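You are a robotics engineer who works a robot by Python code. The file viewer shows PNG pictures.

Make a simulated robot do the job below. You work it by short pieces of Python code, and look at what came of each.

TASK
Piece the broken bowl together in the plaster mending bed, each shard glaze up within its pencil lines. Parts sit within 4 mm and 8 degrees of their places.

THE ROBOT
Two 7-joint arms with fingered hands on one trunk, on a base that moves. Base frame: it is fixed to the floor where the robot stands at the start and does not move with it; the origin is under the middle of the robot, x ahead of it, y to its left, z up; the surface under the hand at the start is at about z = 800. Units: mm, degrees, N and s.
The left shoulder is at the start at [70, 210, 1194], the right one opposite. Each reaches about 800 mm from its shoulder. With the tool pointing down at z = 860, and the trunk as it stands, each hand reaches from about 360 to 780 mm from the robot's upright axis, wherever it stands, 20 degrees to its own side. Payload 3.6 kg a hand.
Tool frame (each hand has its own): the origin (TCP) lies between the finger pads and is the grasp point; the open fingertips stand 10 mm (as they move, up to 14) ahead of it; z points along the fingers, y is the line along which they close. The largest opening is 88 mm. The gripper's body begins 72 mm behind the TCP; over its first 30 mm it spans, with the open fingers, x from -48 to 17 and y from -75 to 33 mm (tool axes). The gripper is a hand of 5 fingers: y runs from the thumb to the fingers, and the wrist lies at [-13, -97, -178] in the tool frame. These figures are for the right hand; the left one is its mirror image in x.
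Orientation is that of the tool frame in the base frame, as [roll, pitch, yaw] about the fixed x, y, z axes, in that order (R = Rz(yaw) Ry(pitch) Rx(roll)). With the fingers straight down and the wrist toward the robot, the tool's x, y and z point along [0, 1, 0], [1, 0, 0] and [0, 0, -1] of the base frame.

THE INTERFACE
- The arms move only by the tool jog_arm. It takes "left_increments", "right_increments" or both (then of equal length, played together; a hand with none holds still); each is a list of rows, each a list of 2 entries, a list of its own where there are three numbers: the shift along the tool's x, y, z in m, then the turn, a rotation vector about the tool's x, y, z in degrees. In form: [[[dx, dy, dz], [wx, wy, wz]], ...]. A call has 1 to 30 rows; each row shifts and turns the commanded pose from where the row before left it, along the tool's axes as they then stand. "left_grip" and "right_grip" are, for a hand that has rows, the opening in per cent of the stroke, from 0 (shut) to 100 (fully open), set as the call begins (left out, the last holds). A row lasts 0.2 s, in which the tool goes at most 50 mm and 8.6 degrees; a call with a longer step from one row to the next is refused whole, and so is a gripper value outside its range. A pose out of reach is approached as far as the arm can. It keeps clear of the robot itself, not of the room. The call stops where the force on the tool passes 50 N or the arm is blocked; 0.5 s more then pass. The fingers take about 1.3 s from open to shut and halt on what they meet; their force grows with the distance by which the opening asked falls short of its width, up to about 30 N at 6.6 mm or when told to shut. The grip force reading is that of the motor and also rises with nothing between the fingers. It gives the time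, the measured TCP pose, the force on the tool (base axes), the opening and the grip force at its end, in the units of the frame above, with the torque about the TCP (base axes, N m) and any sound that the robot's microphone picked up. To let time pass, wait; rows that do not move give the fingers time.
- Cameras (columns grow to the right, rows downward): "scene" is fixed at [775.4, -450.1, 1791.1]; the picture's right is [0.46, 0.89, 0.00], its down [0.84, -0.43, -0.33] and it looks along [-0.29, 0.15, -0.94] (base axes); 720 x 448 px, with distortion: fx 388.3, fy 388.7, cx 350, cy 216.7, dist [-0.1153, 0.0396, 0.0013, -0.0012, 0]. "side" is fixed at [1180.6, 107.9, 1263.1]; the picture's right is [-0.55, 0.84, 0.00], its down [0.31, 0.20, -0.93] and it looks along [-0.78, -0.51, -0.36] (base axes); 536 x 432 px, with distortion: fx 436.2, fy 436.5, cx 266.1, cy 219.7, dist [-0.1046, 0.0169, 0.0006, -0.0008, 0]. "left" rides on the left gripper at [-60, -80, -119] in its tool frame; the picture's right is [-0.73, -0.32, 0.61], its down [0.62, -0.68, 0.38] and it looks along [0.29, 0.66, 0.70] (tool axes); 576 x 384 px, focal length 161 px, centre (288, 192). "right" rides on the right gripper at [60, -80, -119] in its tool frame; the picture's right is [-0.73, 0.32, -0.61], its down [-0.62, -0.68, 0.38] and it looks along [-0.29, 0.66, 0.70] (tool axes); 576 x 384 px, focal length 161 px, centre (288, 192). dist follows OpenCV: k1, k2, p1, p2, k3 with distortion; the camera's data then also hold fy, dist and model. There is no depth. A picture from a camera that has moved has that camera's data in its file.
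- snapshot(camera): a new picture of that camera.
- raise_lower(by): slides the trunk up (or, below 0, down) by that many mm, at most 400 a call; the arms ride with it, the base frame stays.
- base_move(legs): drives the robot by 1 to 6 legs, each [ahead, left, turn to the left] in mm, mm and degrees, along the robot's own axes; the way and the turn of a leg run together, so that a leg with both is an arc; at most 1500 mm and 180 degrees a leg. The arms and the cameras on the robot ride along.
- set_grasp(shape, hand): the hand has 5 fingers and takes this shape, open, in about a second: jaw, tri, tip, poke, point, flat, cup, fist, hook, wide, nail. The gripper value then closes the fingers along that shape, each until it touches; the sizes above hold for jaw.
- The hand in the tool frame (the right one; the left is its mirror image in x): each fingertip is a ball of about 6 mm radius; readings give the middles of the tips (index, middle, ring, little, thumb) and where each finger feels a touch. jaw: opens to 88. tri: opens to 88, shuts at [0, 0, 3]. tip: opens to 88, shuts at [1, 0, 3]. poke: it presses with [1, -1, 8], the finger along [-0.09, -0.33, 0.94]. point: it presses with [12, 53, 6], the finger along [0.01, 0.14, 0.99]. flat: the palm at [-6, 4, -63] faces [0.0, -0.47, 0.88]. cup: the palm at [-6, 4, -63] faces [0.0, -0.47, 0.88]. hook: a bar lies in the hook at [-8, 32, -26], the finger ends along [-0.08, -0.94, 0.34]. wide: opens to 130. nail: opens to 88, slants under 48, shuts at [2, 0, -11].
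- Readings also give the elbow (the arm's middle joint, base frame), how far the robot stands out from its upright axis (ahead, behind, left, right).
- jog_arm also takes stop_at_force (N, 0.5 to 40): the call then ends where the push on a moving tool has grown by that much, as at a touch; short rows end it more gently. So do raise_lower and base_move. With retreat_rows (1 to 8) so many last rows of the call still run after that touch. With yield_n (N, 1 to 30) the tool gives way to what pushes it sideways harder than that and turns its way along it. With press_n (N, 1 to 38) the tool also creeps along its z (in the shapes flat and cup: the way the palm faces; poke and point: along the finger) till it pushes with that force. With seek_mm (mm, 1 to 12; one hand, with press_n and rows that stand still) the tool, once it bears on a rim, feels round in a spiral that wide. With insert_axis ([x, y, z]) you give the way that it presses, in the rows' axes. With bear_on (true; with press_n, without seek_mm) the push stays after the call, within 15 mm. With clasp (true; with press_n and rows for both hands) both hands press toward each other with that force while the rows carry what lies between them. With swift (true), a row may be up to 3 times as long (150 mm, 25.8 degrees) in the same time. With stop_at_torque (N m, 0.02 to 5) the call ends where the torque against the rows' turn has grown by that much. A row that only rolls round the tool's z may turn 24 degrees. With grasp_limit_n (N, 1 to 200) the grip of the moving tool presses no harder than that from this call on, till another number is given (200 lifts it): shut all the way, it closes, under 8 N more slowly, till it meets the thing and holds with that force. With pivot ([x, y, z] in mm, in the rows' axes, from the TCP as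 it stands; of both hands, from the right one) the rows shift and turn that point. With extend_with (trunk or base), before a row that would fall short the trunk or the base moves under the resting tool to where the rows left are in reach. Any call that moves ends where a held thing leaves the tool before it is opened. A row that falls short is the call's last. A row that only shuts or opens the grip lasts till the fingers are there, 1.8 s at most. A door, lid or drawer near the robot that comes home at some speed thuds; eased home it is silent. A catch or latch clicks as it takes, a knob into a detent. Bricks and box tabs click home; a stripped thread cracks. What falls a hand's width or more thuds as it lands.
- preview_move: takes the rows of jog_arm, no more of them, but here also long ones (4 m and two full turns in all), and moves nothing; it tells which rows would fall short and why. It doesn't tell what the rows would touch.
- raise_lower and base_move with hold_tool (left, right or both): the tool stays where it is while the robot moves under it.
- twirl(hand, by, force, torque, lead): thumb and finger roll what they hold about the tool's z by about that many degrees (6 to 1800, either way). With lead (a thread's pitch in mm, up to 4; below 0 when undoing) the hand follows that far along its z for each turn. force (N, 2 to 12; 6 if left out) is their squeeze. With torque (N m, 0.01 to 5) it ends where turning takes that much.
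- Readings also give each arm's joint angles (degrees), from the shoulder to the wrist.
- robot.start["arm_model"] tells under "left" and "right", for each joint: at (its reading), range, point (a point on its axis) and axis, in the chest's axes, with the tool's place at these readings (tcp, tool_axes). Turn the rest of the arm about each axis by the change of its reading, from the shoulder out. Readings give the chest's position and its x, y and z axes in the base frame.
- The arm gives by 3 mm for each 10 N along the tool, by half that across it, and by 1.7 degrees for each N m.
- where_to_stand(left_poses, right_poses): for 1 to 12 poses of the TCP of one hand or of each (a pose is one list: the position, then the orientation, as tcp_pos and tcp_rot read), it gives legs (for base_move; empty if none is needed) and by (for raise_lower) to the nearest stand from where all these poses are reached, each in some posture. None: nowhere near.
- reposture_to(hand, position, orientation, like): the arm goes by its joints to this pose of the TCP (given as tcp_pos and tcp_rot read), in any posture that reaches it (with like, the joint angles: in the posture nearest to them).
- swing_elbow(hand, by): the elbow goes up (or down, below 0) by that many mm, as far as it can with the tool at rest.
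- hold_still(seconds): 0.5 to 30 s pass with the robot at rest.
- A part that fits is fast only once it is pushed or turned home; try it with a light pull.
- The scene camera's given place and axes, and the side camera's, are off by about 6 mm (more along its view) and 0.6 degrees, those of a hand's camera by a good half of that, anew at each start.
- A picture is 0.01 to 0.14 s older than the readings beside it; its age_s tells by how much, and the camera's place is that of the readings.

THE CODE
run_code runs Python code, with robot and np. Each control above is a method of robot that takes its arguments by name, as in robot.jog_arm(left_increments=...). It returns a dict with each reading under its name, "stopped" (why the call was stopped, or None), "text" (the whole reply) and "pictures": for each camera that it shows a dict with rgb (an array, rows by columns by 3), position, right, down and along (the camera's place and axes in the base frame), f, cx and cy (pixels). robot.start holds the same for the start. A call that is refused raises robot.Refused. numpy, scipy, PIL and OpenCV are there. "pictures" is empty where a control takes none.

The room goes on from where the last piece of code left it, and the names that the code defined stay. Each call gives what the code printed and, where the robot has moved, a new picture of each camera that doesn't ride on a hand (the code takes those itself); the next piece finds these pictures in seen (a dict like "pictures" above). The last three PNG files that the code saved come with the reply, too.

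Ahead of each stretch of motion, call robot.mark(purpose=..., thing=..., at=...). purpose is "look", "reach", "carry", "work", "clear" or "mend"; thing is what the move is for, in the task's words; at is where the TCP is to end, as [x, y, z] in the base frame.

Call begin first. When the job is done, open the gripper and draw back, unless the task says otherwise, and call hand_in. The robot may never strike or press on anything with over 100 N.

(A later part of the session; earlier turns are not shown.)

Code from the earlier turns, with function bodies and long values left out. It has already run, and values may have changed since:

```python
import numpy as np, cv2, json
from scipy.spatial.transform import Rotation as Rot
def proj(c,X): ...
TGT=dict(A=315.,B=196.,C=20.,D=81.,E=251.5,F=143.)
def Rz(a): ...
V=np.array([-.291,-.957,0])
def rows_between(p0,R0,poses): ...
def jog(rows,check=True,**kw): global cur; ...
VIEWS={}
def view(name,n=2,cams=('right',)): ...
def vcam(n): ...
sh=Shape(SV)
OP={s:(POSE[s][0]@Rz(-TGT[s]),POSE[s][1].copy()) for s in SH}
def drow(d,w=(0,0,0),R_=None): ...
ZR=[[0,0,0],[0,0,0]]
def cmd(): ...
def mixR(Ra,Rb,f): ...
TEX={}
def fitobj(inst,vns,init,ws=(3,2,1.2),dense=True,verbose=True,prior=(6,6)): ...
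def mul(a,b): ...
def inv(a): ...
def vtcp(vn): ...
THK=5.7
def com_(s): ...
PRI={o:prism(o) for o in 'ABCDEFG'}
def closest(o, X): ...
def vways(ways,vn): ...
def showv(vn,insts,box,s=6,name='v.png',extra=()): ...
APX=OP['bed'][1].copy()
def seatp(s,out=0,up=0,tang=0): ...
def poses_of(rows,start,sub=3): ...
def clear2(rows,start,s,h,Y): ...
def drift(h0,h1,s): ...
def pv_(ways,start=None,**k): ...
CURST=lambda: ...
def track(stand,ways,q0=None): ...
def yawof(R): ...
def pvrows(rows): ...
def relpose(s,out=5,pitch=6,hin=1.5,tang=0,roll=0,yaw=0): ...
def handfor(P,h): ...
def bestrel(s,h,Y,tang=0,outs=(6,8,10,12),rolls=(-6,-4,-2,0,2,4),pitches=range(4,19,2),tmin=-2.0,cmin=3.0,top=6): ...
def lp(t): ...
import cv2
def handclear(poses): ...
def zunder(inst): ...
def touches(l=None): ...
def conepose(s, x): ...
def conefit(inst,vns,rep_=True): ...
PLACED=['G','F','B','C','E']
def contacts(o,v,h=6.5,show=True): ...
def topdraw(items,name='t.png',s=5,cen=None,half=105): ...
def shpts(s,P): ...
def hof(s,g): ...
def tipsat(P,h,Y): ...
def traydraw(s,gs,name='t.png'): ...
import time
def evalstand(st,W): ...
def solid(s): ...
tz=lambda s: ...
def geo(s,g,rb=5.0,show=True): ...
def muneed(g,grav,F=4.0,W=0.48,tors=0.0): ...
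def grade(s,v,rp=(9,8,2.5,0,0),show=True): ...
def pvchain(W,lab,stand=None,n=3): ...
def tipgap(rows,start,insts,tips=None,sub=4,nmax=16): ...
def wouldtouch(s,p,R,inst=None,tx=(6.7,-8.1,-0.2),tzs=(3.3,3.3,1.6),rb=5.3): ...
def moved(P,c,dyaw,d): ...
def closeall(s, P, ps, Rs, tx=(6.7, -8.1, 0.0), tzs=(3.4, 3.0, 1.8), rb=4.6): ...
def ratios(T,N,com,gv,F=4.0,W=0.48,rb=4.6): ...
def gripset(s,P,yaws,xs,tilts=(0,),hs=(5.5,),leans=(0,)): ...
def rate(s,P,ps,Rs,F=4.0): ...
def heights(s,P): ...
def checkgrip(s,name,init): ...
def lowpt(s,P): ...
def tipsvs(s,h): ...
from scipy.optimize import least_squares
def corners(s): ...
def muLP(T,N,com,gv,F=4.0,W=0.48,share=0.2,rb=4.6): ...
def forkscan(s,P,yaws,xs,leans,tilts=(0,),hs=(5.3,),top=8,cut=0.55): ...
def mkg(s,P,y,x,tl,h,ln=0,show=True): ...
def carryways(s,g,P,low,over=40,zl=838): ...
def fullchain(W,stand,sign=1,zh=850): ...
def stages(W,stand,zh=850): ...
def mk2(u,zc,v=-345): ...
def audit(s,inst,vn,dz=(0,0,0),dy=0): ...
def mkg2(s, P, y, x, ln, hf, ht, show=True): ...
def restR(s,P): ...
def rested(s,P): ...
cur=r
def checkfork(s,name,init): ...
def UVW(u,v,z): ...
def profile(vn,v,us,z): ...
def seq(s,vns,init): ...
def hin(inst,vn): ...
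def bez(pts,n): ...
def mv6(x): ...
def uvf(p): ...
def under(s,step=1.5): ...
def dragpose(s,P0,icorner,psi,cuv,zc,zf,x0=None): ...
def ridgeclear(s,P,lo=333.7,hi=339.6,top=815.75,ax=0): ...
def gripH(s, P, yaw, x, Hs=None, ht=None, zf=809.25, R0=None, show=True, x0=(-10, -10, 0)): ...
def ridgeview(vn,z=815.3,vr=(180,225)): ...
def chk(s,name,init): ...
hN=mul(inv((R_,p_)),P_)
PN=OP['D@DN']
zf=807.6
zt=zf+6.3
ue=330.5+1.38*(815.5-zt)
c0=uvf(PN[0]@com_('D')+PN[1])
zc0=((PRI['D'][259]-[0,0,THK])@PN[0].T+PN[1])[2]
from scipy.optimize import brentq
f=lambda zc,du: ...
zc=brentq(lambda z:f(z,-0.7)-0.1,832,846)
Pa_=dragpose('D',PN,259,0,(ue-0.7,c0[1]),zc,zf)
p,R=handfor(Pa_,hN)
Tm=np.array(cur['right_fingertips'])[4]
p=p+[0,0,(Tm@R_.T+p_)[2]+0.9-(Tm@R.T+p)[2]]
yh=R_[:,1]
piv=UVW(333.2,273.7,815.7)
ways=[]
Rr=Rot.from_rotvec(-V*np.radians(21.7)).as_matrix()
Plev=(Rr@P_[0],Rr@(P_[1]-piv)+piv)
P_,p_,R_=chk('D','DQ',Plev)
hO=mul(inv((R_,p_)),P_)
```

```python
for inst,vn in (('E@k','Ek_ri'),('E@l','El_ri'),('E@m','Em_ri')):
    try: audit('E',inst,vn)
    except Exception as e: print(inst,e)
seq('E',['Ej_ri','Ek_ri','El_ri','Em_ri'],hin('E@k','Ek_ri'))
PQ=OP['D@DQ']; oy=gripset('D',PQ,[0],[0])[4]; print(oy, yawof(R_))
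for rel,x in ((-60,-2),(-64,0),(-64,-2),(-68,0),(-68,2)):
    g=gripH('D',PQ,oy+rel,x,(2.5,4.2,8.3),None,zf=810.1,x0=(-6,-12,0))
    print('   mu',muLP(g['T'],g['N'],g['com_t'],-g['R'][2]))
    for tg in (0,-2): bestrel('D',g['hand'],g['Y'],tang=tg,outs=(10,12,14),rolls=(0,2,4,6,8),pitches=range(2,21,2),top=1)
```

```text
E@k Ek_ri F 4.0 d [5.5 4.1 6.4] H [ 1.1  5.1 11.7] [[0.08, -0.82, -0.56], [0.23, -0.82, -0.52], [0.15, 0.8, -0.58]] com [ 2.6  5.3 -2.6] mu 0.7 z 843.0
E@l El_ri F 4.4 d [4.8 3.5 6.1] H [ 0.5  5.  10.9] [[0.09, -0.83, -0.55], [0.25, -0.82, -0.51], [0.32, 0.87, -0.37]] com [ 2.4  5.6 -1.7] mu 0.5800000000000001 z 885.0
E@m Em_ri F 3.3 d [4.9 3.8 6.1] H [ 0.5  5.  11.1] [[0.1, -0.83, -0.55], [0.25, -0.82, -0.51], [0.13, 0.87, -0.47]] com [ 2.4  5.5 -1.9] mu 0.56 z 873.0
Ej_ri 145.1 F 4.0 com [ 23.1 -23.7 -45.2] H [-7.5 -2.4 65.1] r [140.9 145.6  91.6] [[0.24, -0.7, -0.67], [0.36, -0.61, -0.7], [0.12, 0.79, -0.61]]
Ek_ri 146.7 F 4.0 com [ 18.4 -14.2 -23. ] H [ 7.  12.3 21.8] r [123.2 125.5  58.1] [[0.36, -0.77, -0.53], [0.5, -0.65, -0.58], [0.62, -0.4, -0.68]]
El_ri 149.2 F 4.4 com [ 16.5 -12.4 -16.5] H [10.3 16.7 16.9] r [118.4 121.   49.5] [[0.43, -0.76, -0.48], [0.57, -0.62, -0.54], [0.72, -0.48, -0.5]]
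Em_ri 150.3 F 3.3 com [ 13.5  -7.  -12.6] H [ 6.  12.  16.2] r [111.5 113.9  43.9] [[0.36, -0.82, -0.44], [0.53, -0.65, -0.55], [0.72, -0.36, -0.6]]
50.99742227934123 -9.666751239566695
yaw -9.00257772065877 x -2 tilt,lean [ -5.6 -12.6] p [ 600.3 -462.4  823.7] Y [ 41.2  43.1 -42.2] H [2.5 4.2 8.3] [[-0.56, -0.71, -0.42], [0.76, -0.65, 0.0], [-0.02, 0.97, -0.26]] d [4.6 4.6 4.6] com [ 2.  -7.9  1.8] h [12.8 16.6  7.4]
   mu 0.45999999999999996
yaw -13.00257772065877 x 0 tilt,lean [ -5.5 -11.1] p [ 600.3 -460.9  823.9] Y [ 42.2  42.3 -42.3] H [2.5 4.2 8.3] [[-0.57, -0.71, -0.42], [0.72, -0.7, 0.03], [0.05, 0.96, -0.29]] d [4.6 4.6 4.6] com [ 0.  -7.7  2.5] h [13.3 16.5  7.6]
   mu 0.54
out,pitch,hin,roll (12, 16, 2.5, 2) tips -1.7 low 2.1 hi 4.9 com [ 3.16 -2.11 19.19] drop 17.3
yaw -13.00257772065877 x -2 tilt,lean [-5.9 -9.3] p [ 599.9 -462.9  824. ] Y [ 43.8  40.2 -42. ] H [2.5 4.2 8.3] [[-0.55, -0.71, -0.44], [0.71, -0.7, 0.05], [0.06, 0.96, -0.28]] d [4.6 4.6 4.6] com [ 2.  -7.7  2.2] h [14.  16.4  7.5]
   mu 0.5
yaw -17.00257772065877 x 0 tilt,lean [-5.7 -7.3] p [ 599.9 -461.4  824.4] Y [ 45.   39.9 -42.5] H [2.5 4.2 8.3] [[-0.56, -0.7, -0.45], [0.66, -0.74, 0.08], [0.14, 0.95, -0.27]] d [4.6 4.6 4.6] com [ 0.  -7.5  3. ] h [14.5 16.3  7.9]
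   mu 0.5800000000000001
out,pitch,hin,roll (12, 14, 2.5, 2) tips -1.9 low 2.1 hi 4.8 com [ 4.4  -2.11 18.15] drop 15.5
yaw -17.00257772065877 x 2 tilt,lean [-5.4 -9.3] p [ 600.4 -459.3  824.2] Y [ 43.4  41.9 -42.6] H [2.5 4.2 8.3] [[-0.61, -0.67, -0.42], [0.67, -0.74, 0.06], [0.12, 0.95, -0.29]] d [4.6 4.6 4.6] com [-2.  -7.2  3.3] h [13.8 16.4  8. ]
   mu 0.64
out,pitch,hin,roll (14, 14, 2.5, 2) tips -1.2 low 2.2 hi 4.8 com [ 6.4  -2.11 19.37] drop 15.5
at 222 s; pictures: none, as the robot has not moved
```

```python
gQ=gripH('D',PQ,oy-63,-3,(2.2,3.6,8.6),None,zf=810.1,x0=(-6,-12,0))
Topen=np.array([[7.2,47.5,3],[-7.4,47,3],[-0.2,-47.8,2]])
ways=[(p_+((gQ['p']-p_)@R_[:,1])*R_[:,1]+[0,0,0.8],R_)]+[(np.r_[gQ['p'][:2],p_[2]+(gQ['p'][2]-p_[2])*f],mixR(R_,gQ['R'],f)) for f in (0.2,0.55,0.85,1)]
for w in ways:
    B=Topen@w[1].T+w[0]; Xo=(B-PQ[1])@PQ[0]; print(closest('D',Xo)[1].round(1),uvf(B).round().tolist())
robot.mark(purpose='reach',thing='shard D on the tray frame',at=[float(x) for x in gQ['p']])
jog(rows_between(*cmd(),vways(ways,'DQ_ri'))+[ZR],right_grip=93); touches()
P_,p_,R_=chk('D','DR',PQ); hO=mul(inv((R_,p_)),P_); tipsvs('D',hO); ridgeview('DR_ri',lowpt('D',P_)[2])
showv('DR_ri',['D@DR'],(190,130,370,320),s=4)
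```

```text
yaw -12.00257772065877 x -3 tilt,lean [ -6.6 -10.4] p [ 599.8 -463.8  823.9] Y [ 44.1  39.6 -41.9] H [2.2 3.6 8.6] [[-0.52, -0.73, -0.44], [0.73, -0.69, 0.03], [0.01, 0.93, -0.37]] d [4.6 4.6 4.6] com [ 3.  -7.9  1.8] h [14.3 16.9  6.9]
[ 9.7  9.2 13.8] [[390.0, 263.0, 819.0], [392.0, 277.0, 822.0], [297.0, 282.0, 831.0]]
[ 9.9  8.6 12.5] [[390.0, 262.0, 819.0], [392.0, 276.0, 822.0], [297.0, 280.0, 827.0]]
[ 8.8  8.7 11. ] [[391.0, 263.0, 822.0], [392.0, 277.0, 824.0], [297.0, 280.0, 822.0]]
[ 7.7  9.3 10.2] [[391.0, 263.0, 824.0], [392.0, 277.0, 827.0], [297.0, 279.0, 818.0]]
[ 7.1  9.7 10.3] [[391.0, 263.0, 825.0], [391.0, 278.0, 828.0], [297.0, 279.0, 817.0]]
t 223.7 stop None pos [600.1, -463.7, 822.2] rot [173.4, 10.3, 76.8] F [-0.3, 0.6, 0.2] T [-0.01, 0.04, -0.02] w 80.8 ff 0.0
   tips [[7.6, 45.2, 2.8], [-6.1, 47.2, 2.5], [-1.1, -46.8, 1.3]] q [-46.5, 45.8, 37.8, 88.5, 92.8, -36.7, -61.8] chest [566.3, 192.8, 1239.7]
    right joints allow a turn about the tool's z of [10.0, -150.0]
touch offsets [None, None, None]
D@DR edges {'DR_ri': 58} dense ['DR_ri'] sd [0.14 0.13 0.17 0.18 0.16 0.08]
tcp [ 600.03 -463.86  823.61] Y [ 43.5  41.3 -41.4] H [2.5 4.2 8.8] [[-0.55, -0.71, -0.44], [0.73, -0.69, 0.03], [-0.01, 0.9, -0.43]] com [ 1.8 -7.4  1.7] | COM uv [337.1 273.1 820.8] tilt [ 1.6  1.4 -0. ] low 816.4 thumb z 816.8
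d [5.98 7.75 9.67] H [1.23 4.34 9.91] N [[-0.55, -0.71, -0.44], [0.73, -0.69, 0.03], [0.09, 0.99, -0.11]] com [ 1.85 -7.39  1.7 ]
DR_ri slope 0.80 top 332.9 338.4 foot 327.6
at 224 s; pictures: scene, side, v.png
```

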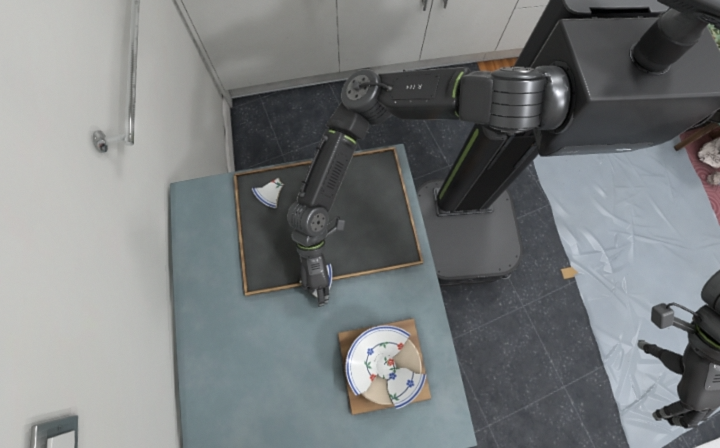

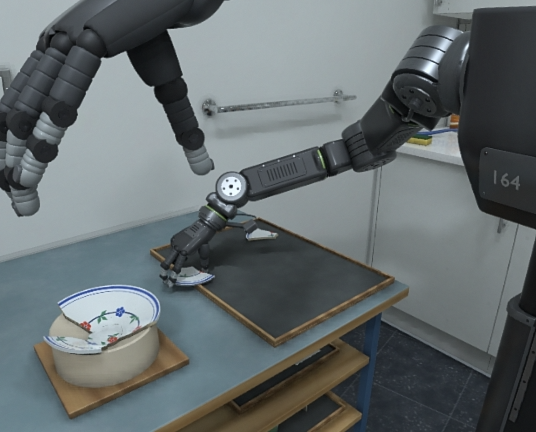

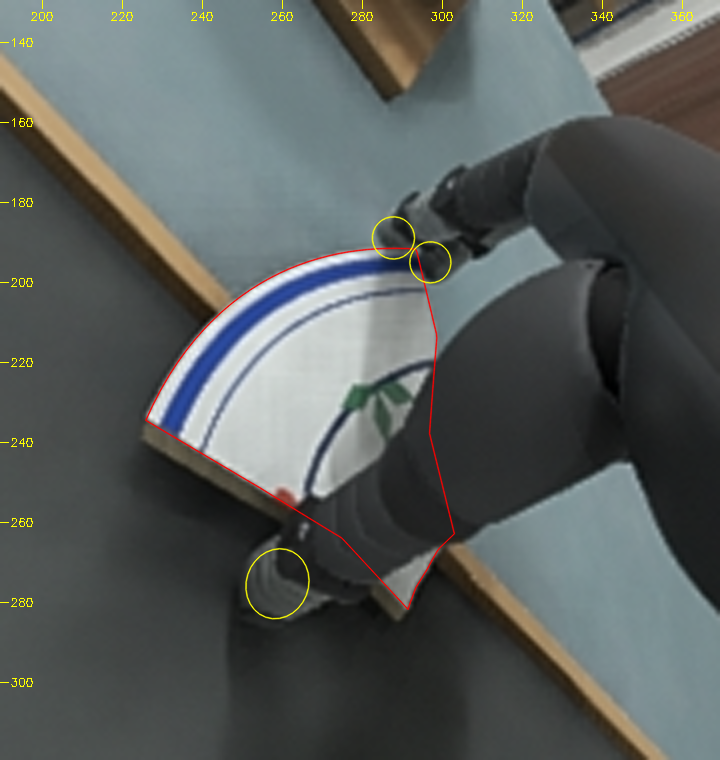

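```python
jog([ZR]*2,right_grip=0,grasp_limit_n=3.5); touches()
P_,p_,R_=chk('D','DS',OP['D@DR']); hS=mul(inv((R_,p_)),P_); tipsvs('D',hS); drift(hO,hS,'D')
showv('DS_ri',['D@DS'],(190,130,370,320),s=4)
```

```text
t 225.0 stop None pos [600.1, -463.8, 822.3] rot [173.4, 10.4, 76.8] F [0.4, 0.4, 0.4] T [0.01, -0.03, 0.0] w 74.2 ff 3.7
   tips [[9.1, 43.1, 4.0], [-8.0, 41.7, 4.0], [0.2, -42.3, 3.0]] q [-46.5, 45.8, 37.9, 88.5, 92.7, -36.7, -61.7] chest [566.3, 192.8, 1239.8]
    left_mean force [0.2, -0.06, -0.1]
    right_mean force [0.1, 0.02, 0.06]
    right_touch [[4.0, 39.6, 1.7], [-5.2, 39.2, 4.2], None, None, [0.9, -36.8, 1.4]]
    right joints allow a turn about the tool's z of [10.0, -150.0]
touch offsets [[-3.2, -3.5, -1.3], [2.0, -2.5, 1.2], [0.9, 5.5, -1.6]]
D@DS edges {'DS_ri': 57} dense ['DS_ri'] sd [0.14 0.13 0.18 0.17 0.18 0.08]
tcp [ 600.08 -463.9   823.71] Y [ 43.4  42.3 -41. ] H [1.7 3.5 8.9] [[-0.54, -0.71, -0.45], [0.74, -0.67, 0.02], [-0.04, 0.89, -0.45]] com [ 2.  -7.2  1.7] | COM uv [337.3 272.9 820.9] tilt [ 1.3  0.9 -0. ] low 816.6 thumb z 817.0
d [5.88 4.6  6.13] H [ 1.62  4.74 10.03] N [[-0.57, -0.69, -0.45], [0.74, -0.67, 0.02], [-0.05, 0.87, -0.48]] com [ 2.04 -7.16  1.69]
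drift [ 0.19  0.23 -0.  ] [0.8  0.08 1.43]
at 225 s; pictures: scene, side, v.png
```

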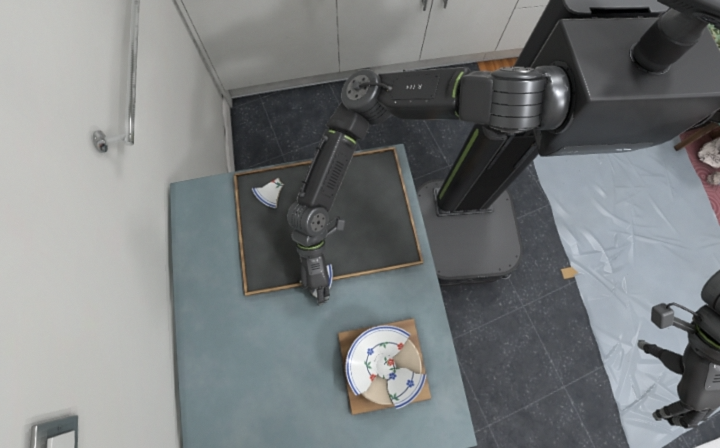

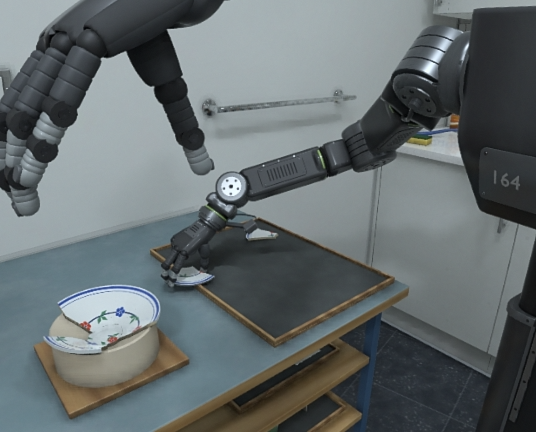

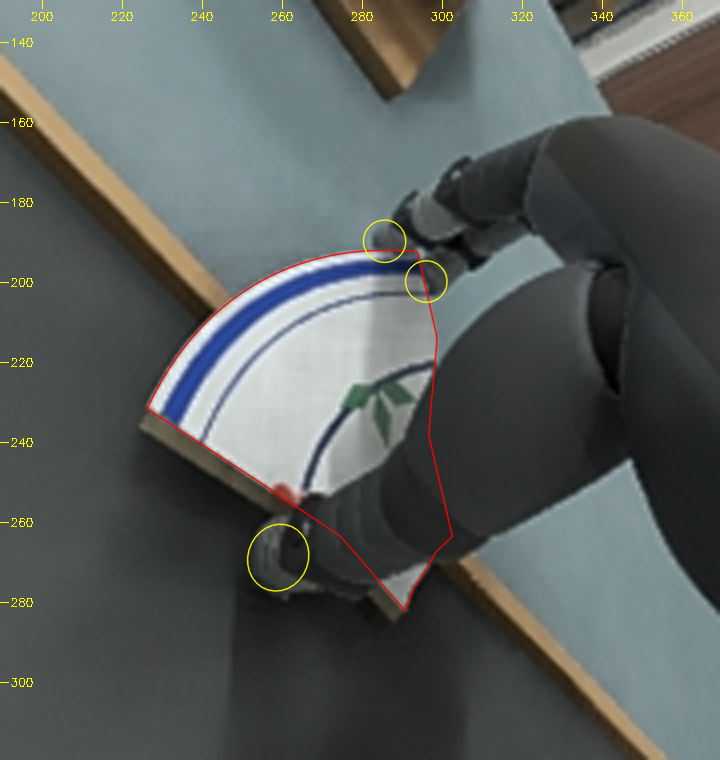

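```python
robot.mark(purpose='carry',thing='shard D',at=[866.,-344.,890.])
jog([drow([0,0,2]),drow([0,0,4]),ZR,ZR]); touches()
view('DT'); p_,R_=vtcp('DT_ri')
fitobj('D@T',['DT_ri'],mul((R_,p_),hS)); hT=mul(inv((R_,p_)),OP['D@T']); drift(hS,hT,'D'); tipsvs('D',hT); print(lowpt('D',OP['D@T']))
```

```text
t 225.9 stop None pos [601.1, -462.1, 828.3] rot [173.4, 10.4, 76.8] F [0.1, 0.2, -1.0] T [0.01, -0.04, -0.02] w 73.7 ff 3.6
   tips [[7.6, 42.4, 4.0], [-7.2, 41.2, 4.0], [0.2, -42.3, 3.0]] q [-47.2, 46.1, 38.6, 89.4, 92.3, -36.9, -60.6] chest [566.3, 192.8, 1239.7]
    left_mean force [-0.15, -0.09, 0.23]
    right_mean force [-0.49, 0.49, -0.27]
    right_touch [[5.3, 39.2, 0.8], [-3.9, 37.9, 2.9], None, None, [1.9, -37.6, 1.4]]
    right joints allow a turn about the tool's z of [10.0, -160.0]
touch offsets [[-1.9, -3.2, -2.2], [3.3, -3.3, -0.1], [1.9, 4.7, -1.6]]
D@T edges {'DT_ri': 58} dense ['DT_ri'] sd [0.14 0.14 0.18 0.18 0.17 0.08]
drift [ 0.18 -0.47  0.19] [-0.34  2.3  -0.14]
d [4.81 4.25 5.5 ] H [2.57 4.42 9.5 ] N [[-0.56, -0.72, -0.42], [0.74, -0.67, -0.01], [-0.06, 0.89, -0.45]] com [ 2.22 -7.63  1.88]
[ 563.9  -496.79  820.84]
at 226 s; pictures: scene, side
```

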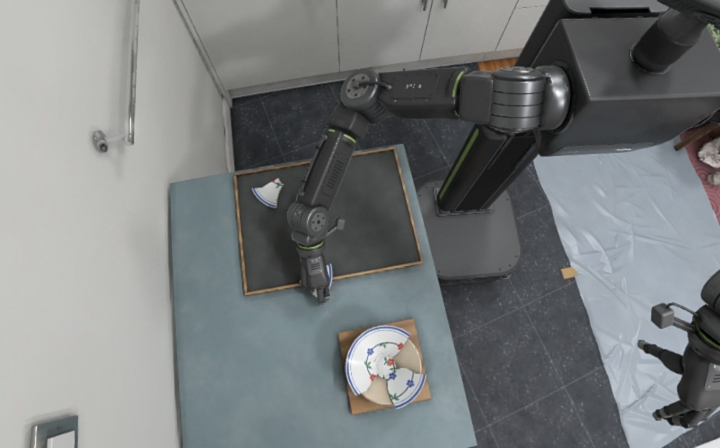

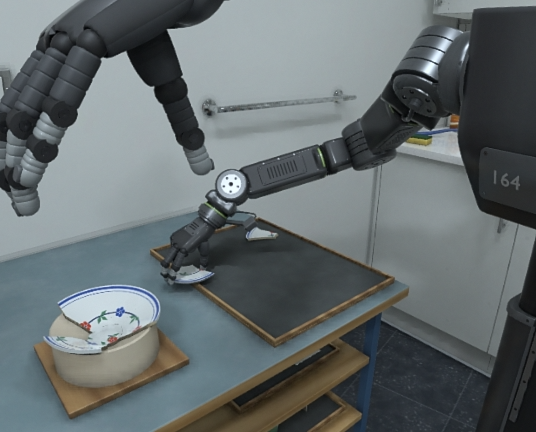

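```python
from scipy.spatial import cKDTree
def solidpts(k):
    P=OP[k+'@b']; U_=under(k,1.0) if k!='G' else None
    X=[PRI[k]-[0,0,t] for t in np.linspace(0,THK,5)]
    if U_ is not None: X.append(U_+[0,0,THK])
    return np.vstack(X)@P[0].T+P[1]
def mktrees(): return {k:cKDTree(solidpts(k)) for k in PLACED}
TR=mktrees()
def plaster(X):
    r=np.hypot(X[:,0]-APX[0],X[:,1]-APX[1]); return np.where(r<80,(X[:,2]-APX[2]-r*sh.tn)*0.854,np.hypot(r-80,np.maximum(X[:,2]-871-3.6,0))),r
def relinfo(s,P,h,nb,T=None,dopen=2.5,rb=5.0):
    T=np.array(cur['right_fingertips'])[[0,1,4]] if T is None else T
    p,R=handfor(P,h); out={}
    for nm,d in (('tip',0),('open',dopen)):
        B=(T+np.outer([1,1,-1],[0,d,0]))@R.T+p
        out[nm]=np.minimum(np.min([TR[k].query(B)[0] for k in nb+['G']],0),plaster(B)[0])-rb
    X=(PRI[s][::3]-[0,0,THK])@P[0].T+P[1]; hp,r=plaster(X); hp=hp/0.854
    out['low']=hp[r<78].min(); out['hi']=hp[r<80].max(); r0=np.hypot(*PRI[s][::3,:2].T); out['inner']=(hp[r0<32].min(),hp[r0<32].max())
    Xs=np.vstack([X,PRI[s][::3]@P[0].T+P[1]]); out['gap']=[TR[k].query(Xs)[0].min() for k in nb]
    out['com']=Rz(TGT[s]).T@(P[0]@com_(s)+P[1]-(seatp(s)[0]@com_(s)+seatp(s)[1]))
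    return out
def showrel(a,o): print(a,'tip',o['tip'].round(1),'open',o['open'].round(1),'low %.1f hi %.1f inner %.1f..%.1f'%(o['low'],o['hi'],*o['inner']),'gap',np.round(o['gap'],1),'com',o['com'].round(1),'fall %.1f'%(o['com'][2]-o['com'][0]*sh.tn))
def searchrel(s,h,nb,outs=(8,10,12,14),pitches=(0,3,6,9,12),hins=(2,3.5,5,6.5),tangs=(0,-1.5,-3),rolls=(0,3,6,9),tmin=-0.3,omin=-0.8,top=8,T=None):
    res=[]
    for o_ in outs:
      for pt in pitches:
        for hin_ in hins:
          for tg in tangs:
            for rl in rolls:
                o=relinfo(s,relpose(s,o_,pt,hin_,tg,rl),h,nb,T)
                if o['tip'].min()>tmin and o['open'].min()>omin and o['low']>1.0 and min(o['gap'])>1.5:
                    res.append((o['com'][2]-o['com'][0]*sh.tn+0.25*o['hi']+0.15*o_+0.3*abs(tg),(o_,pt,hin_,tg,rl),o))
    res.sort(key=lambda a:a[0])
    for c,a,o in res[:top]: showrel(a,o)
    return res
Ry_=Rot.from_rotvec(np.radians([0,5.5,0])).as_matrix(); piv=np.array([0,0,1.5]); hP=(Ry_@hT[0],Ry_@(hT[1]-piv)+piv); tipsvs('D',hP)
t0=time.time(); rs=searchrel('D',hP,['F','C'],top=12); print(time.time()-t0)
```

```text
d [4.97 4.4  5.49] H [3.29 3.58 9.4 ] N [[-0.59, -0.72, -0.37], [0.74, -0.67, -0.08], [-0.1, 0.89, -0.44]] com [ 2.24 -7.63  1.67]
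(14, 0, 5, -3, 6) tip [19.1  7.  -0.1] open [20.3  9.1 -0.6] low 1.3 hi 11.2 inner 3.3..7.9 gap [8.7 2. ] com [14.  -3.3 13.5] fall 5.0
(14, 3, 3.5, -3, 6) tip [17.7  5.9 -0. ] open [19.   7.9 -0.6] low 2.0 hi 12.6 inner 2.0..6.8 gap [8.5 1.9] com [12.5 -3.3 13.9] fall 6.3
(14, 0, 6.5, -3, 6) tip [19.5  7.5  1.2] open [20.8  9.6  0.4] low 2.8 hi 12.7 inner 4.8..9.4 gap [9.1 2. ] com [14.  -3.3 15. ] fall 6.5
(14, 0, 6.5, -1.5, 9) tip [20.1  7.4  1.8] open [21.3  9.4 -0.6] low 1.3 hi 14.6 inner 4.2..10.0 gap [7.9 3.5] com [14. -2. 15.] fall 6.5
(14, 0, 6.5, -3, 9) tip [20.1  8.1  2.7] open [21.4 10.2  0.6] low 1.0 hi 15.1 inner 3.9..10.3 gap [9.3 2.1] com [14.  -3.5 15. ] fall 6.5
(14, 3, 5, -3, 6) tip [18.3  6.5  1.3] open [19.6  8.5 -0.2] low 3.5 hi 14.1 inner 3.5..8.3 gap [8.7 1.9] com [12.5 -3.3 15.4] fall 7.8
(14, 3, 5, -3, 9) tip [18.7  6.9  2.5] open [20.   9.   0.1] low 1.6 hi 16.7 inner 2.8..9.1 gap [8.8 2. ] com [12.6 -3.5 15.4] fall 7.8
(14, 3, 6.5, -3, 3) tip [18.8  7.6  1. ] open [20.1  9.5  0.3] low 5.7 hi 13.3 inner 5.7..8.9 gap [8.9 1.7] com [12.5 -3.2 17. ] fall 9.3
(14, 6, 3.5, -3, 6) tip [17.1  5.6  1.4] open [18.4  7.6 -0.7] low 2.0 hi 15.8 inner 2.0..7.1 gap [8.4 1.6] com [11.  -3.3 15.8] fall 9.1
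(14, 3, 6.5, -3, 6) tip [18.9  7.3  2.6] open [20.2  9.3  0.3] low 5.0 hi 15.6 inner 5.0..9.8 gap [9.  1.9] com [12.5 -3.3 16.9] fall 9.3
(14, 3, 6.5, -1.5, 9) tip [19.3  6.7  2. ] open [20.5  8.7 -0.3] low 3.5 hi 17.6 inner 4.6..10.4 gap [7.8 3.5] com [12.6 -2.  16.9] fall 9.3
(14, 6, 3.5, -3, 9) tip [17.4  5.7  1.9] open [18.7  7.8 -0.5] low 1.3 hi 18.5 inner 1.3..8.0 gap [8.5 1.7] com [11.  -3.5 15.8] fall 9.1
12.393399953842163
at 226 s; pictures: none, as the robot has not moved
```

```python
PD=relpose('D',14,4,4,-2.5,7); showrel('',relinfo('D',PD,hP,['F','C']))
YD=np.array(cur['right_fingertips'])[[0,1,4],1]
pf,Rf=handfor(PD,hP); p0,R0=vtcp('DT_ri'); ph=pf+[0,0,12]
print(pf,yawof(Rf),Rf[:,2],np.degrees(Rot.from_matrix(R0.T@Rf).magnitude()))
pts=[p0,p0+[12,6,14],[655,-425,882],[715,-385,922],[790,-352,938],ph+[-24,-2,19],ph]
cs_,Ltot=bez(pts,0); steps=np.array([10,21,32,38,40,40,40,38,32,22,12,5.]); print(Ltot,steps.sum()); ss=np.cumsum(steps)*Ltot/steps.sum()
fr=[0.01,0.05,0.12,0.21,0.32,0.44,0.57,0.70,0.83,0.93,0.98,1]
ways=[(cs_(s_),mixR(R0,Rf,f)) for s_,f in zip(ss,fr)]
rowsC=rows_between(*cmd(),vways(ways,'DT_ri')); print([round(np.linalg.norm(r[0])*1000) for r in rowsC],[round(float(np.linalg.norm(r[1])),1) for r in rowsC])
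clear2(rowsC,(p0,R0),'D',hP,YD); print(pvrows(rowsC+[drow([0,0,-12],R_=Rf)]))
print(handclear(poses_of(rowsC,(p0,R0),sub=2))[6:])
q=np.array(cur['right_joint angles']); prev=(p0,R0)
for w in ways:
    e,mg,qa,qb=track(CURST(),[prev,w],q); q=qb[0]; prev=w; print(w[0].round(),q.round())
```

```text
tip [17.8  5.8  1.3] open [19.   7.8 -0.9] low 2.4 hi 14.9 inner 2.4..7.6 gap [8.1 2.4] com [12.  -2.9 15.1] fall 7.8
[ 867.42 -337.81  886.09] 15.502583729994495 [ 0.15  0.36 -0.92] 43.60000652202886
340.73103585727415 330.0
[10, 22, 33, 39, 41, 42, 42, 39, 33, 23, 12, 5] [0.4, 1.7, 3.1, 3.9, 4.8, 5.2, 5.7, 5.7, 5.7, 4.4, 2.2, 0.9]
shard clearance [10.87 20.43 35.67 53.83 72.43 38.53 30.16 26.4  31.68 23.58 19.7  14.44]
tip clearance [ 8.84 18.78 34.95 54.53 74.84 32.95 51.53 63.04 21.97 14.36 10.52 10.69]
every row is in reach
[44.8  32.77 23.46 24.18 33.46 48.34 58.72 54.36 42.34 33.31 22.98 18.48 15.29 11.63  9.01  6.24  5.    3.73]
[ 607. -461.  837.] [-43.  44.  40.  90.  87. -42. -58.]
[ 621. -453.  852.] [-42.  43.  42.  93.  84. -47. -55.]
[ 642. -436.  871.] [-41.  43.  43.  98.  83. -51. -51.]
[ 668. -415.  892.] [-40.  44.  43. 103.  83. -54. -46.]
[ 697. -395.  912.] [-39.  48.  41. 105.  85. -56. -42.]
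[ 731. -377.  929.] [-37.  54.  37. 106.  90. -56. -38.]
[ 768. -360.  938.] [-32.  60.  28. 104.  96. -53. -38.]
[ 805. -348.  935.] [-20.  66.  13.  99. 104. -50. -41.]
[ 835. -341.  922.] [ -3.  67.  -5.  91. 112. -51. -48.]
[ 854. -339.  909.] [  8.  63. -14.  83. 114. -56. -53.]
[ 863. -338.  901.] [ 14.  61. -19.  78. 116. -58. -56.]
[ 867. -338.  898.] [ 16.  61. -23.  76. 118. -58. -58.]
at 226 s; pictures: scene, side
```

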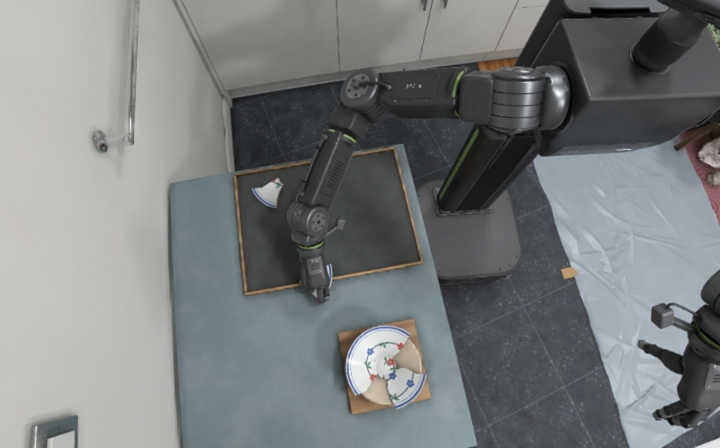

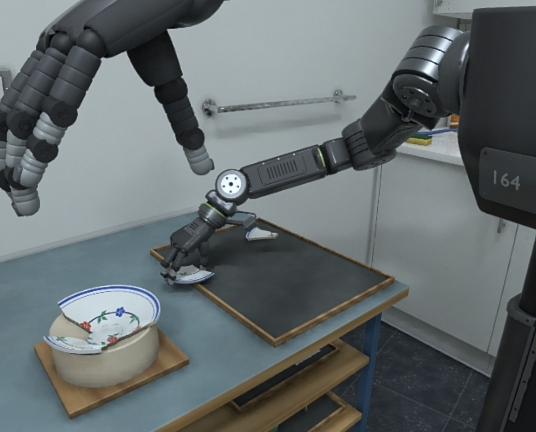

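```python
robot.mark(purpose='carry',thing='shard D',at=[float(x) for x in pf])
jog(rowsC); touches()
view('DU',cams=('right','side')); p_,R_=vtcp('DU_ri')
fitobj('D@U',['DU_ri'],mul((R_,p_),hP)); hI=mul(inv((R_,p_)),OP['D@U']); drift(hT,hI,'D'); tipsvs('D',hI); print(p_,ph)
showv('DU_ri',['D@U','F@b','C@b','G@b','B@b','E@b'],(170,120,420,384),s=3)
```

```text
t 228.7 stop None pos [865.9, -337.3, 898.2] rot [164.6, -17.7, 110.3] F [0.3, 0.2, -0.8] T [0.02, 0.02, 0.02] w 73.7 ff 3.4
   tips [[7.6, 42.4, 4.0], [-7.2, 41.2, 4.0], [0.2, -42.3, 3.0]] q [11.7, 56.3, -11.7, 77.6, 109.8, -63.3, -54.3] chest [567.3, 192.7, 1240.5]
    right_touch [[5.1, 38.5, 1.3], [-4.1, 38.6, 2.6], None, None, [0.4, -36.9, 3.1]]
    right joints allow a turn about the tool's z of [110.0, -30.0]
touch offsets [[-2.1, -3.9, -1.7], [3.1, -2.6, -0.4], [0.4, 5.4, 0.1]]
D@U edges {'DU_ri': 57} dense ['DU_ri'] sd [0.18 0.06 0.18 0.19 0.14 0.11]
drift [-0.06  0.2   0.46] [-0.17  0.86  0.03]
d [4.6  4.07 5.44] H [2.42 3.88 9.17] N [[-0.56, -0.72, -0.41], [0.74, -0.67, -0.02], [-0.03, 0.93, -0.36]] com [ 2.16 -7.43  2.34]
[ 865.97 -336.16  896.87] [ 867.42 -337.81  898.09]
at 229 s; pictures: scene, side, v.png
```

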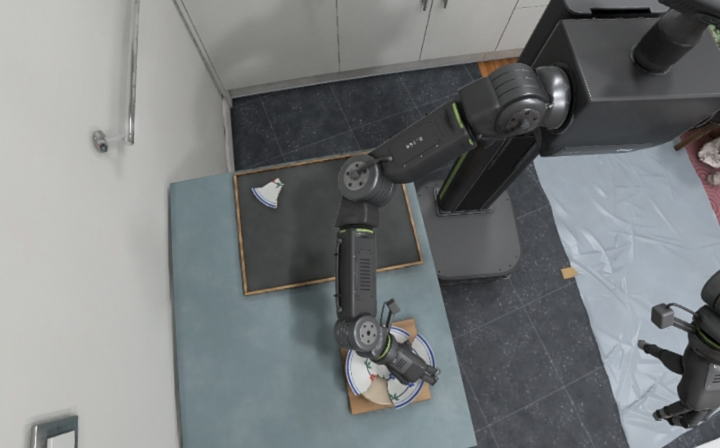

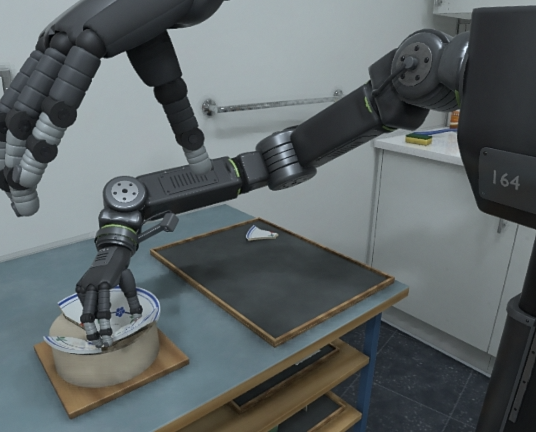

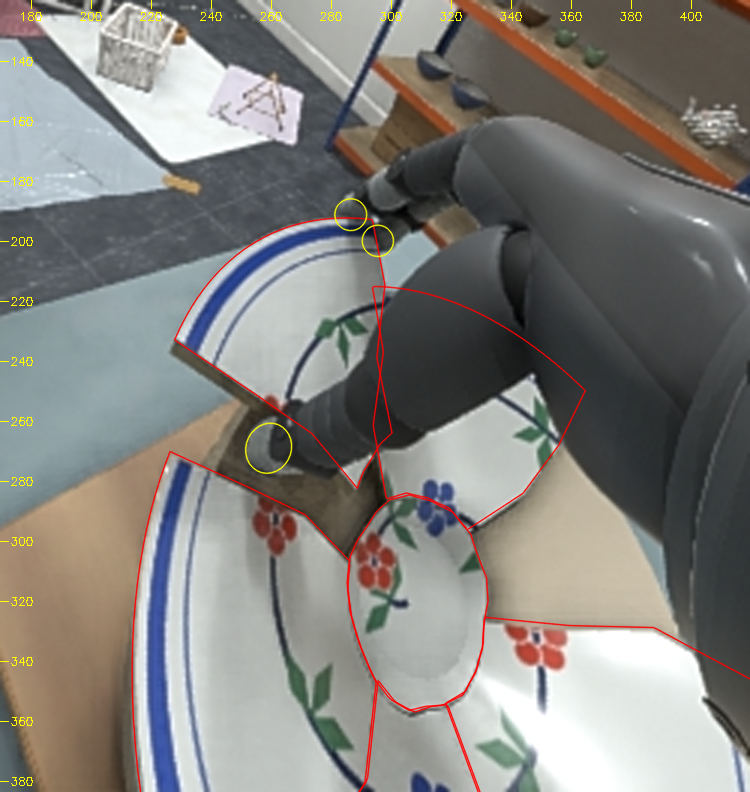

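```python
def regview(vn,refs,show=True):
    # rigid map from this view's frame to the bed frame, from the placed shards
    A_=[];B_=[]
    for k in refs:
        fitobj(k+'@tmp',[vn],OP[k+'@b'],verbose=False); Pv=OP[k+'@tmp']; Pb=OP[k+'@b']
        X=PRI[k][::20]; A_.append(X@Pv[0].T+Pv[1]); B_.append(X@Pb[0].T+Pb[1])
        if show: print(k,(A_[-1]-B_[-1]).mean(0).round(1),np.degrees(Rot.from_matrix(Pv[0]@Pb[0].T).as_rotvec()).round(1))
    return A_,B_
A_,B_=regview('DU_ri',['F','G','E','C'])
rs=searchrel('D',hI,['F','C'],outs=(12,14),pitches=(0,3,6),hins=(3,4,5,6),tangs=(-1.5,-2.5,-3.5),rolls=(3,5,7,9),top=10)
```

```text
F [ 2.6  0.2 -6.4] [-6.5  3.2 -3.3]
G [ 0.2 -0.7 -1.5] [ 0.3 -0.3  0.6]
E [-0.2 -2.8 -3.8] [ 1.9 -2.4  2.1]
C [-1.5 -1.1  0.2] [ 2.4 -2.   2.3]
(14, 0, 6, -2.5, 5) tip [19.4  6.9  0.6] open [20.6  9.  -0.3] low 3.0 hi 11.3 inner 4.7..8.5 gap [8.4 2.4] com [14.  -2.8 14.5] fall 6.0
(14, 0, 6, -2.5, 7) tip [19.6  7.3  1.6] open [20.9  9.4 -0.3] low 1.8 hi 12.8 inner 4.1..9.1 gap [8.5 2.4] com [14.  -2.9 14.5] fall 6.0
(14, 3, 4, -3.5, 7) tip [18.1  6.4  1.5] open [19.5  8.5 -0.2] low 1.7 hi 14.1 inner 2.1..7.6 gap [9.1 1.5] com [12.6 -3.9 14.4] fall 6.8
(14, 3, 5, -2.5, 3) tip [18.3  6.3  0.1] open [19.5  8.3 -0.6] low 4.4 hi 11.6 inner 4.4..7.3 gap [8.2 2.2] com [12.5 -2.7 15.5] fall 7.8
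(14, 3, 5, -2.5, 5) tip [18.4  6.2  1.2] open [19.6  8.2 -0.8] low 3.9 hi 13.2 inner 3.9..7.9 gap [8.2 2.3] com [12.5 -2.8 15.4] fall 7.8
(14, 3, 5, -2.5, 7) tip [18.6  6.3  1.8] open [19.8  8.4 -0.7] low 3.0 hi 14.9 inner 3.4..8.5 gap [8.3 2.5] com [12.6 -2.9 15.4] fall 7.8
(14, 3, 5, -3.5, 7) tip [18.6  6.8  2.4] open [19.9  8.9  0.1] low 2.7 hi 15.1 inner 3.1..8.6 gap [9.2 1.5] com [12.6 -3.9 15.4] fall 7.8
(14, 3, 5, -2.5, 9) tip [18.8  6.6  2. ] open [20.1  8.7 -0.3] low 1.8 hi 16.6 inner 2.9..9.0 gap [8.3 2.4] com [12.6 -3.  15.4] fall 7.8
(14, 3, 6, -2.5, 3) tip [18.8  7.   1. ] open [20.1  8.9 -0.5] low 5.4 hi 12.6 inner 5.4..8.3 gap [8.3 2.2] com [12.5 -2.7 16.5] fall 8.8
(14, 3, 5, -3.5, 9) tip [18.8  7.1  2.9] open [20.1  9.2  0.5] low 1.5 hi 17.0 inner 2.6..9.2 gap [9.3 1.5] com [12.6 -4.  15.4] fall 7.8
at 229 s; pictures: none, as the robot has not moved
```

```python
OPbak=dict(OP)
def texreg(vn,refs,x0=None,occl=None,ws=(2.0,1.0,0.7)):
    # one rigid shift and turn of the whole bowl, matched to the painted patterns
    c=vcam(vn); img=VIEWS[vn]['f32'] if 'f32' in VIEWS[vn] else VIEWS[vn]['rgb'].astype(np.float32)
    P3=[];col=[]
    for k in refs:
        t=TEX[k]; P3.append(t['P']@OP[k+'@b'][0].T+OP[k+'@b'][1]); col.append(cv2.GaussianBlur(t['f'].astype(np.float32),(0,0),2.2)[t['sel']])
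    P3=np.vstack(P3); col=np.vstack(col); cen=APX+[0,0,30]
    def tf(x): return (P3-cen)@Rot.from_rotvec(np.radians(x[3:])).as_matrix().T+cen+x[:3]
    def sm(im,q): 
        from scipy.ndimage import map_coordinates
        return np.stack([map_coordinates(im[...,j],[q[:,1],q[:,0]],order=1,mode='nearest') for j in range(3)],1)
    x=np.zeros(6) if x0 is None else x0
    q=proj(c,tf(x)); ok=(q[:,0]>3)&(q[:,0]<img.shape[1]-4)&(q[:,1]>3)&(q[:,1]<img.shape[0]-4)
    white=cv2.dilate(cv2.GaussianBlur(img.astype(np.float32),(0,0),0.7),np.ones((11,11)))
    from scipy.ndimage import binary_dilation
    dark=binary_dilation(white.min(2)<135,iterations=8); ok&=~dark[np.clip(q[:,1].astype(int),0,img.shape[0]-1),np.clip(q[:,0].astype(int),0,img.shape[1]-1)]
    if occl is not None: ok&=~occl(q)
    nrm=img/np.maximum(cv2.GaussianBlur(white,(0,0),3),40)
    for w in ws:
        im=cv2.GaussianBlur(nrm.astype(np.float32),(0,0),w)
        r=least_squares(lambda x:np.r_[(sm(im,proj(c,tf(x)[ok]))-col[ok]).ravel()*3,x[:3]/3,x[3:]*4],x,loss='cauchy',f_scale=0.6,diff_step=None,x_scale=1.0,jac='3-point'); x=r.x
    return x,ok.sum(),r.cost
print(type(TEX['F']),TEX['F']['f'].max(),TEX['F']['P'].shape,TEX['F']['sel'].sum(),TEX['F']['sel'].dtype)
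qD=proj(vcam('DU_ri'),shpts('D',OP['D@U'])).astype(np.float32)
occ=lambda q:np.array([cv2.pointPolygonTest(qD,(float(a),float(b)),True)>-4 for a,b in q])
for refs in (['F','G','E','C','B'],['F','G'],['G','E','C']): print(refs,texreg('DU_ri',refs,occl=occ))
```

```text
<class 'dict'> 1.4693279 (4609, 3) 4609 bool
['F', 'G', 'E', 'C', 'B'] (array([-0.46, -0.51, -0.63,  0.33,  0.32, -0.53]), np.int64(6206), np.float64(852.307910402822))
['F', 'G'] (array([ 0.02, -0.93, -1.54, -0.44,  0.15, -0.78]), np.int64(3427), np.float64(412.7386322690689))
['G', 'E', 'C'] (array([-1.34, -0.41,  0.48,  1.61,  0.07,  0.28]), np.int64(3460), np.float64(491.79027682841337))
at 229 s; pictures: none, as the robot has not moved
```

```python
PD=relpose('D',14,2.5,5,-2.7,6); showrel('',relinfo('D',PD,hI,['F','C']))
pf,Rf=handfor(PD,hI); pf=pf+[-0.4,-0.6,-0.7]; print(pf-p_,np.degrees(Rot.from_matrix(R_.T@Rf).as_rotvec()))
ways=[(pf+[0,0,7],Rf),(pf+[0,0,2.5],Rf),(pf,Rf)]
jog(rows_between(*cmd(),vways(ways,'DU_ri')),stop_at_force=2.5); touches()
view('DV',cams=('right','side')); p_,R_=vtcp('DV_ri')
fitobj('D@V',['DV_ri'],mul((R_,p_),hI)); hV=mul(inv((R_,p_)),OP['D@V']); drift(hI,hV,'D')
qD=proj(vcam('DV_ri'),shpts('D',OP['D@V'])).astype(np.float32)
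x=texreg('DV_ri',['F','G','E','C','B'],occl=occ)[0]; print(x)
def tobed(P,x):
    cen=APX+[0,0,30]; Rr=Rot.from_rotvec(np.radians(x[3:])).as_matrix(); return (Rr.T@P[0],Rr.T@(P[1]-cen-x[:3])+cen)
showrel('now',relinfo('D',tobed(OP['D@V'],x),hV,['F','C']))
showv('DV_ri',['D@V','F@b','C@b','G@b'],(200,160,380,340),s=4)
```

```text
tip [18.5  6.4  1.5] open [19.8  8.4 -0.6] low 3.2 hi 13.6 inner 3.6..8.2 gap [8.4 2.2] com [12.8 -3.  15.1] fall 7.4
[  1.05  -1.81 -10.98] [-0.08  2.6  -0.15]
t 229.8 stop None pos [867.7, -339.1, 885.3] rot [164.1, -19.8, 111.2] F [-0.3, 0.1, -1.0] T [0.03, 0.0, 0.01] w 73.7 ff 3.3
   tips [[7.6, 42.4, 4.0], [-7.2, 41.2, 4.0], [0.2, -42.3, 3.0]] q [14.8, 53.9, -13.1, 72.1, 110.2, -66.6, -56.8] chest [567.0, 192.8, 1240.5]
    right_touch [[4.3, 38.4, 1.4], [-3.7, 38.1, 3.0], None, None, [0.4, -36.0, 3.4]]
    right joints allow a turn about the tool's z of [180.0, -20.0]
touch offsets [[-2.9, -4.0, -1.6], [3.5, -3.1, 0.0], [0.4, 6.3, 0.4]]
D@V edges {'DV_ri': 56} dense ['DV_ri'] sd [0.19 0.07 0.18 0.2  0.14 0.12]
drift [ 0.02 -0.04 -0.06] [-0.01  0.14  0.01]
[ 0.25 -0.92  0.44  0.38  0.08 -0.69]
now tip [18.9  6.4  1.2] open [20.1  8.5 -1.2] low 3.2 hi 13.6 inner 3.9..8.6 gap [8.3 2. ] com [12.5 -2.5 14.9] fall 7.3
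at 230 s; pictures: scene, side, v.png
```

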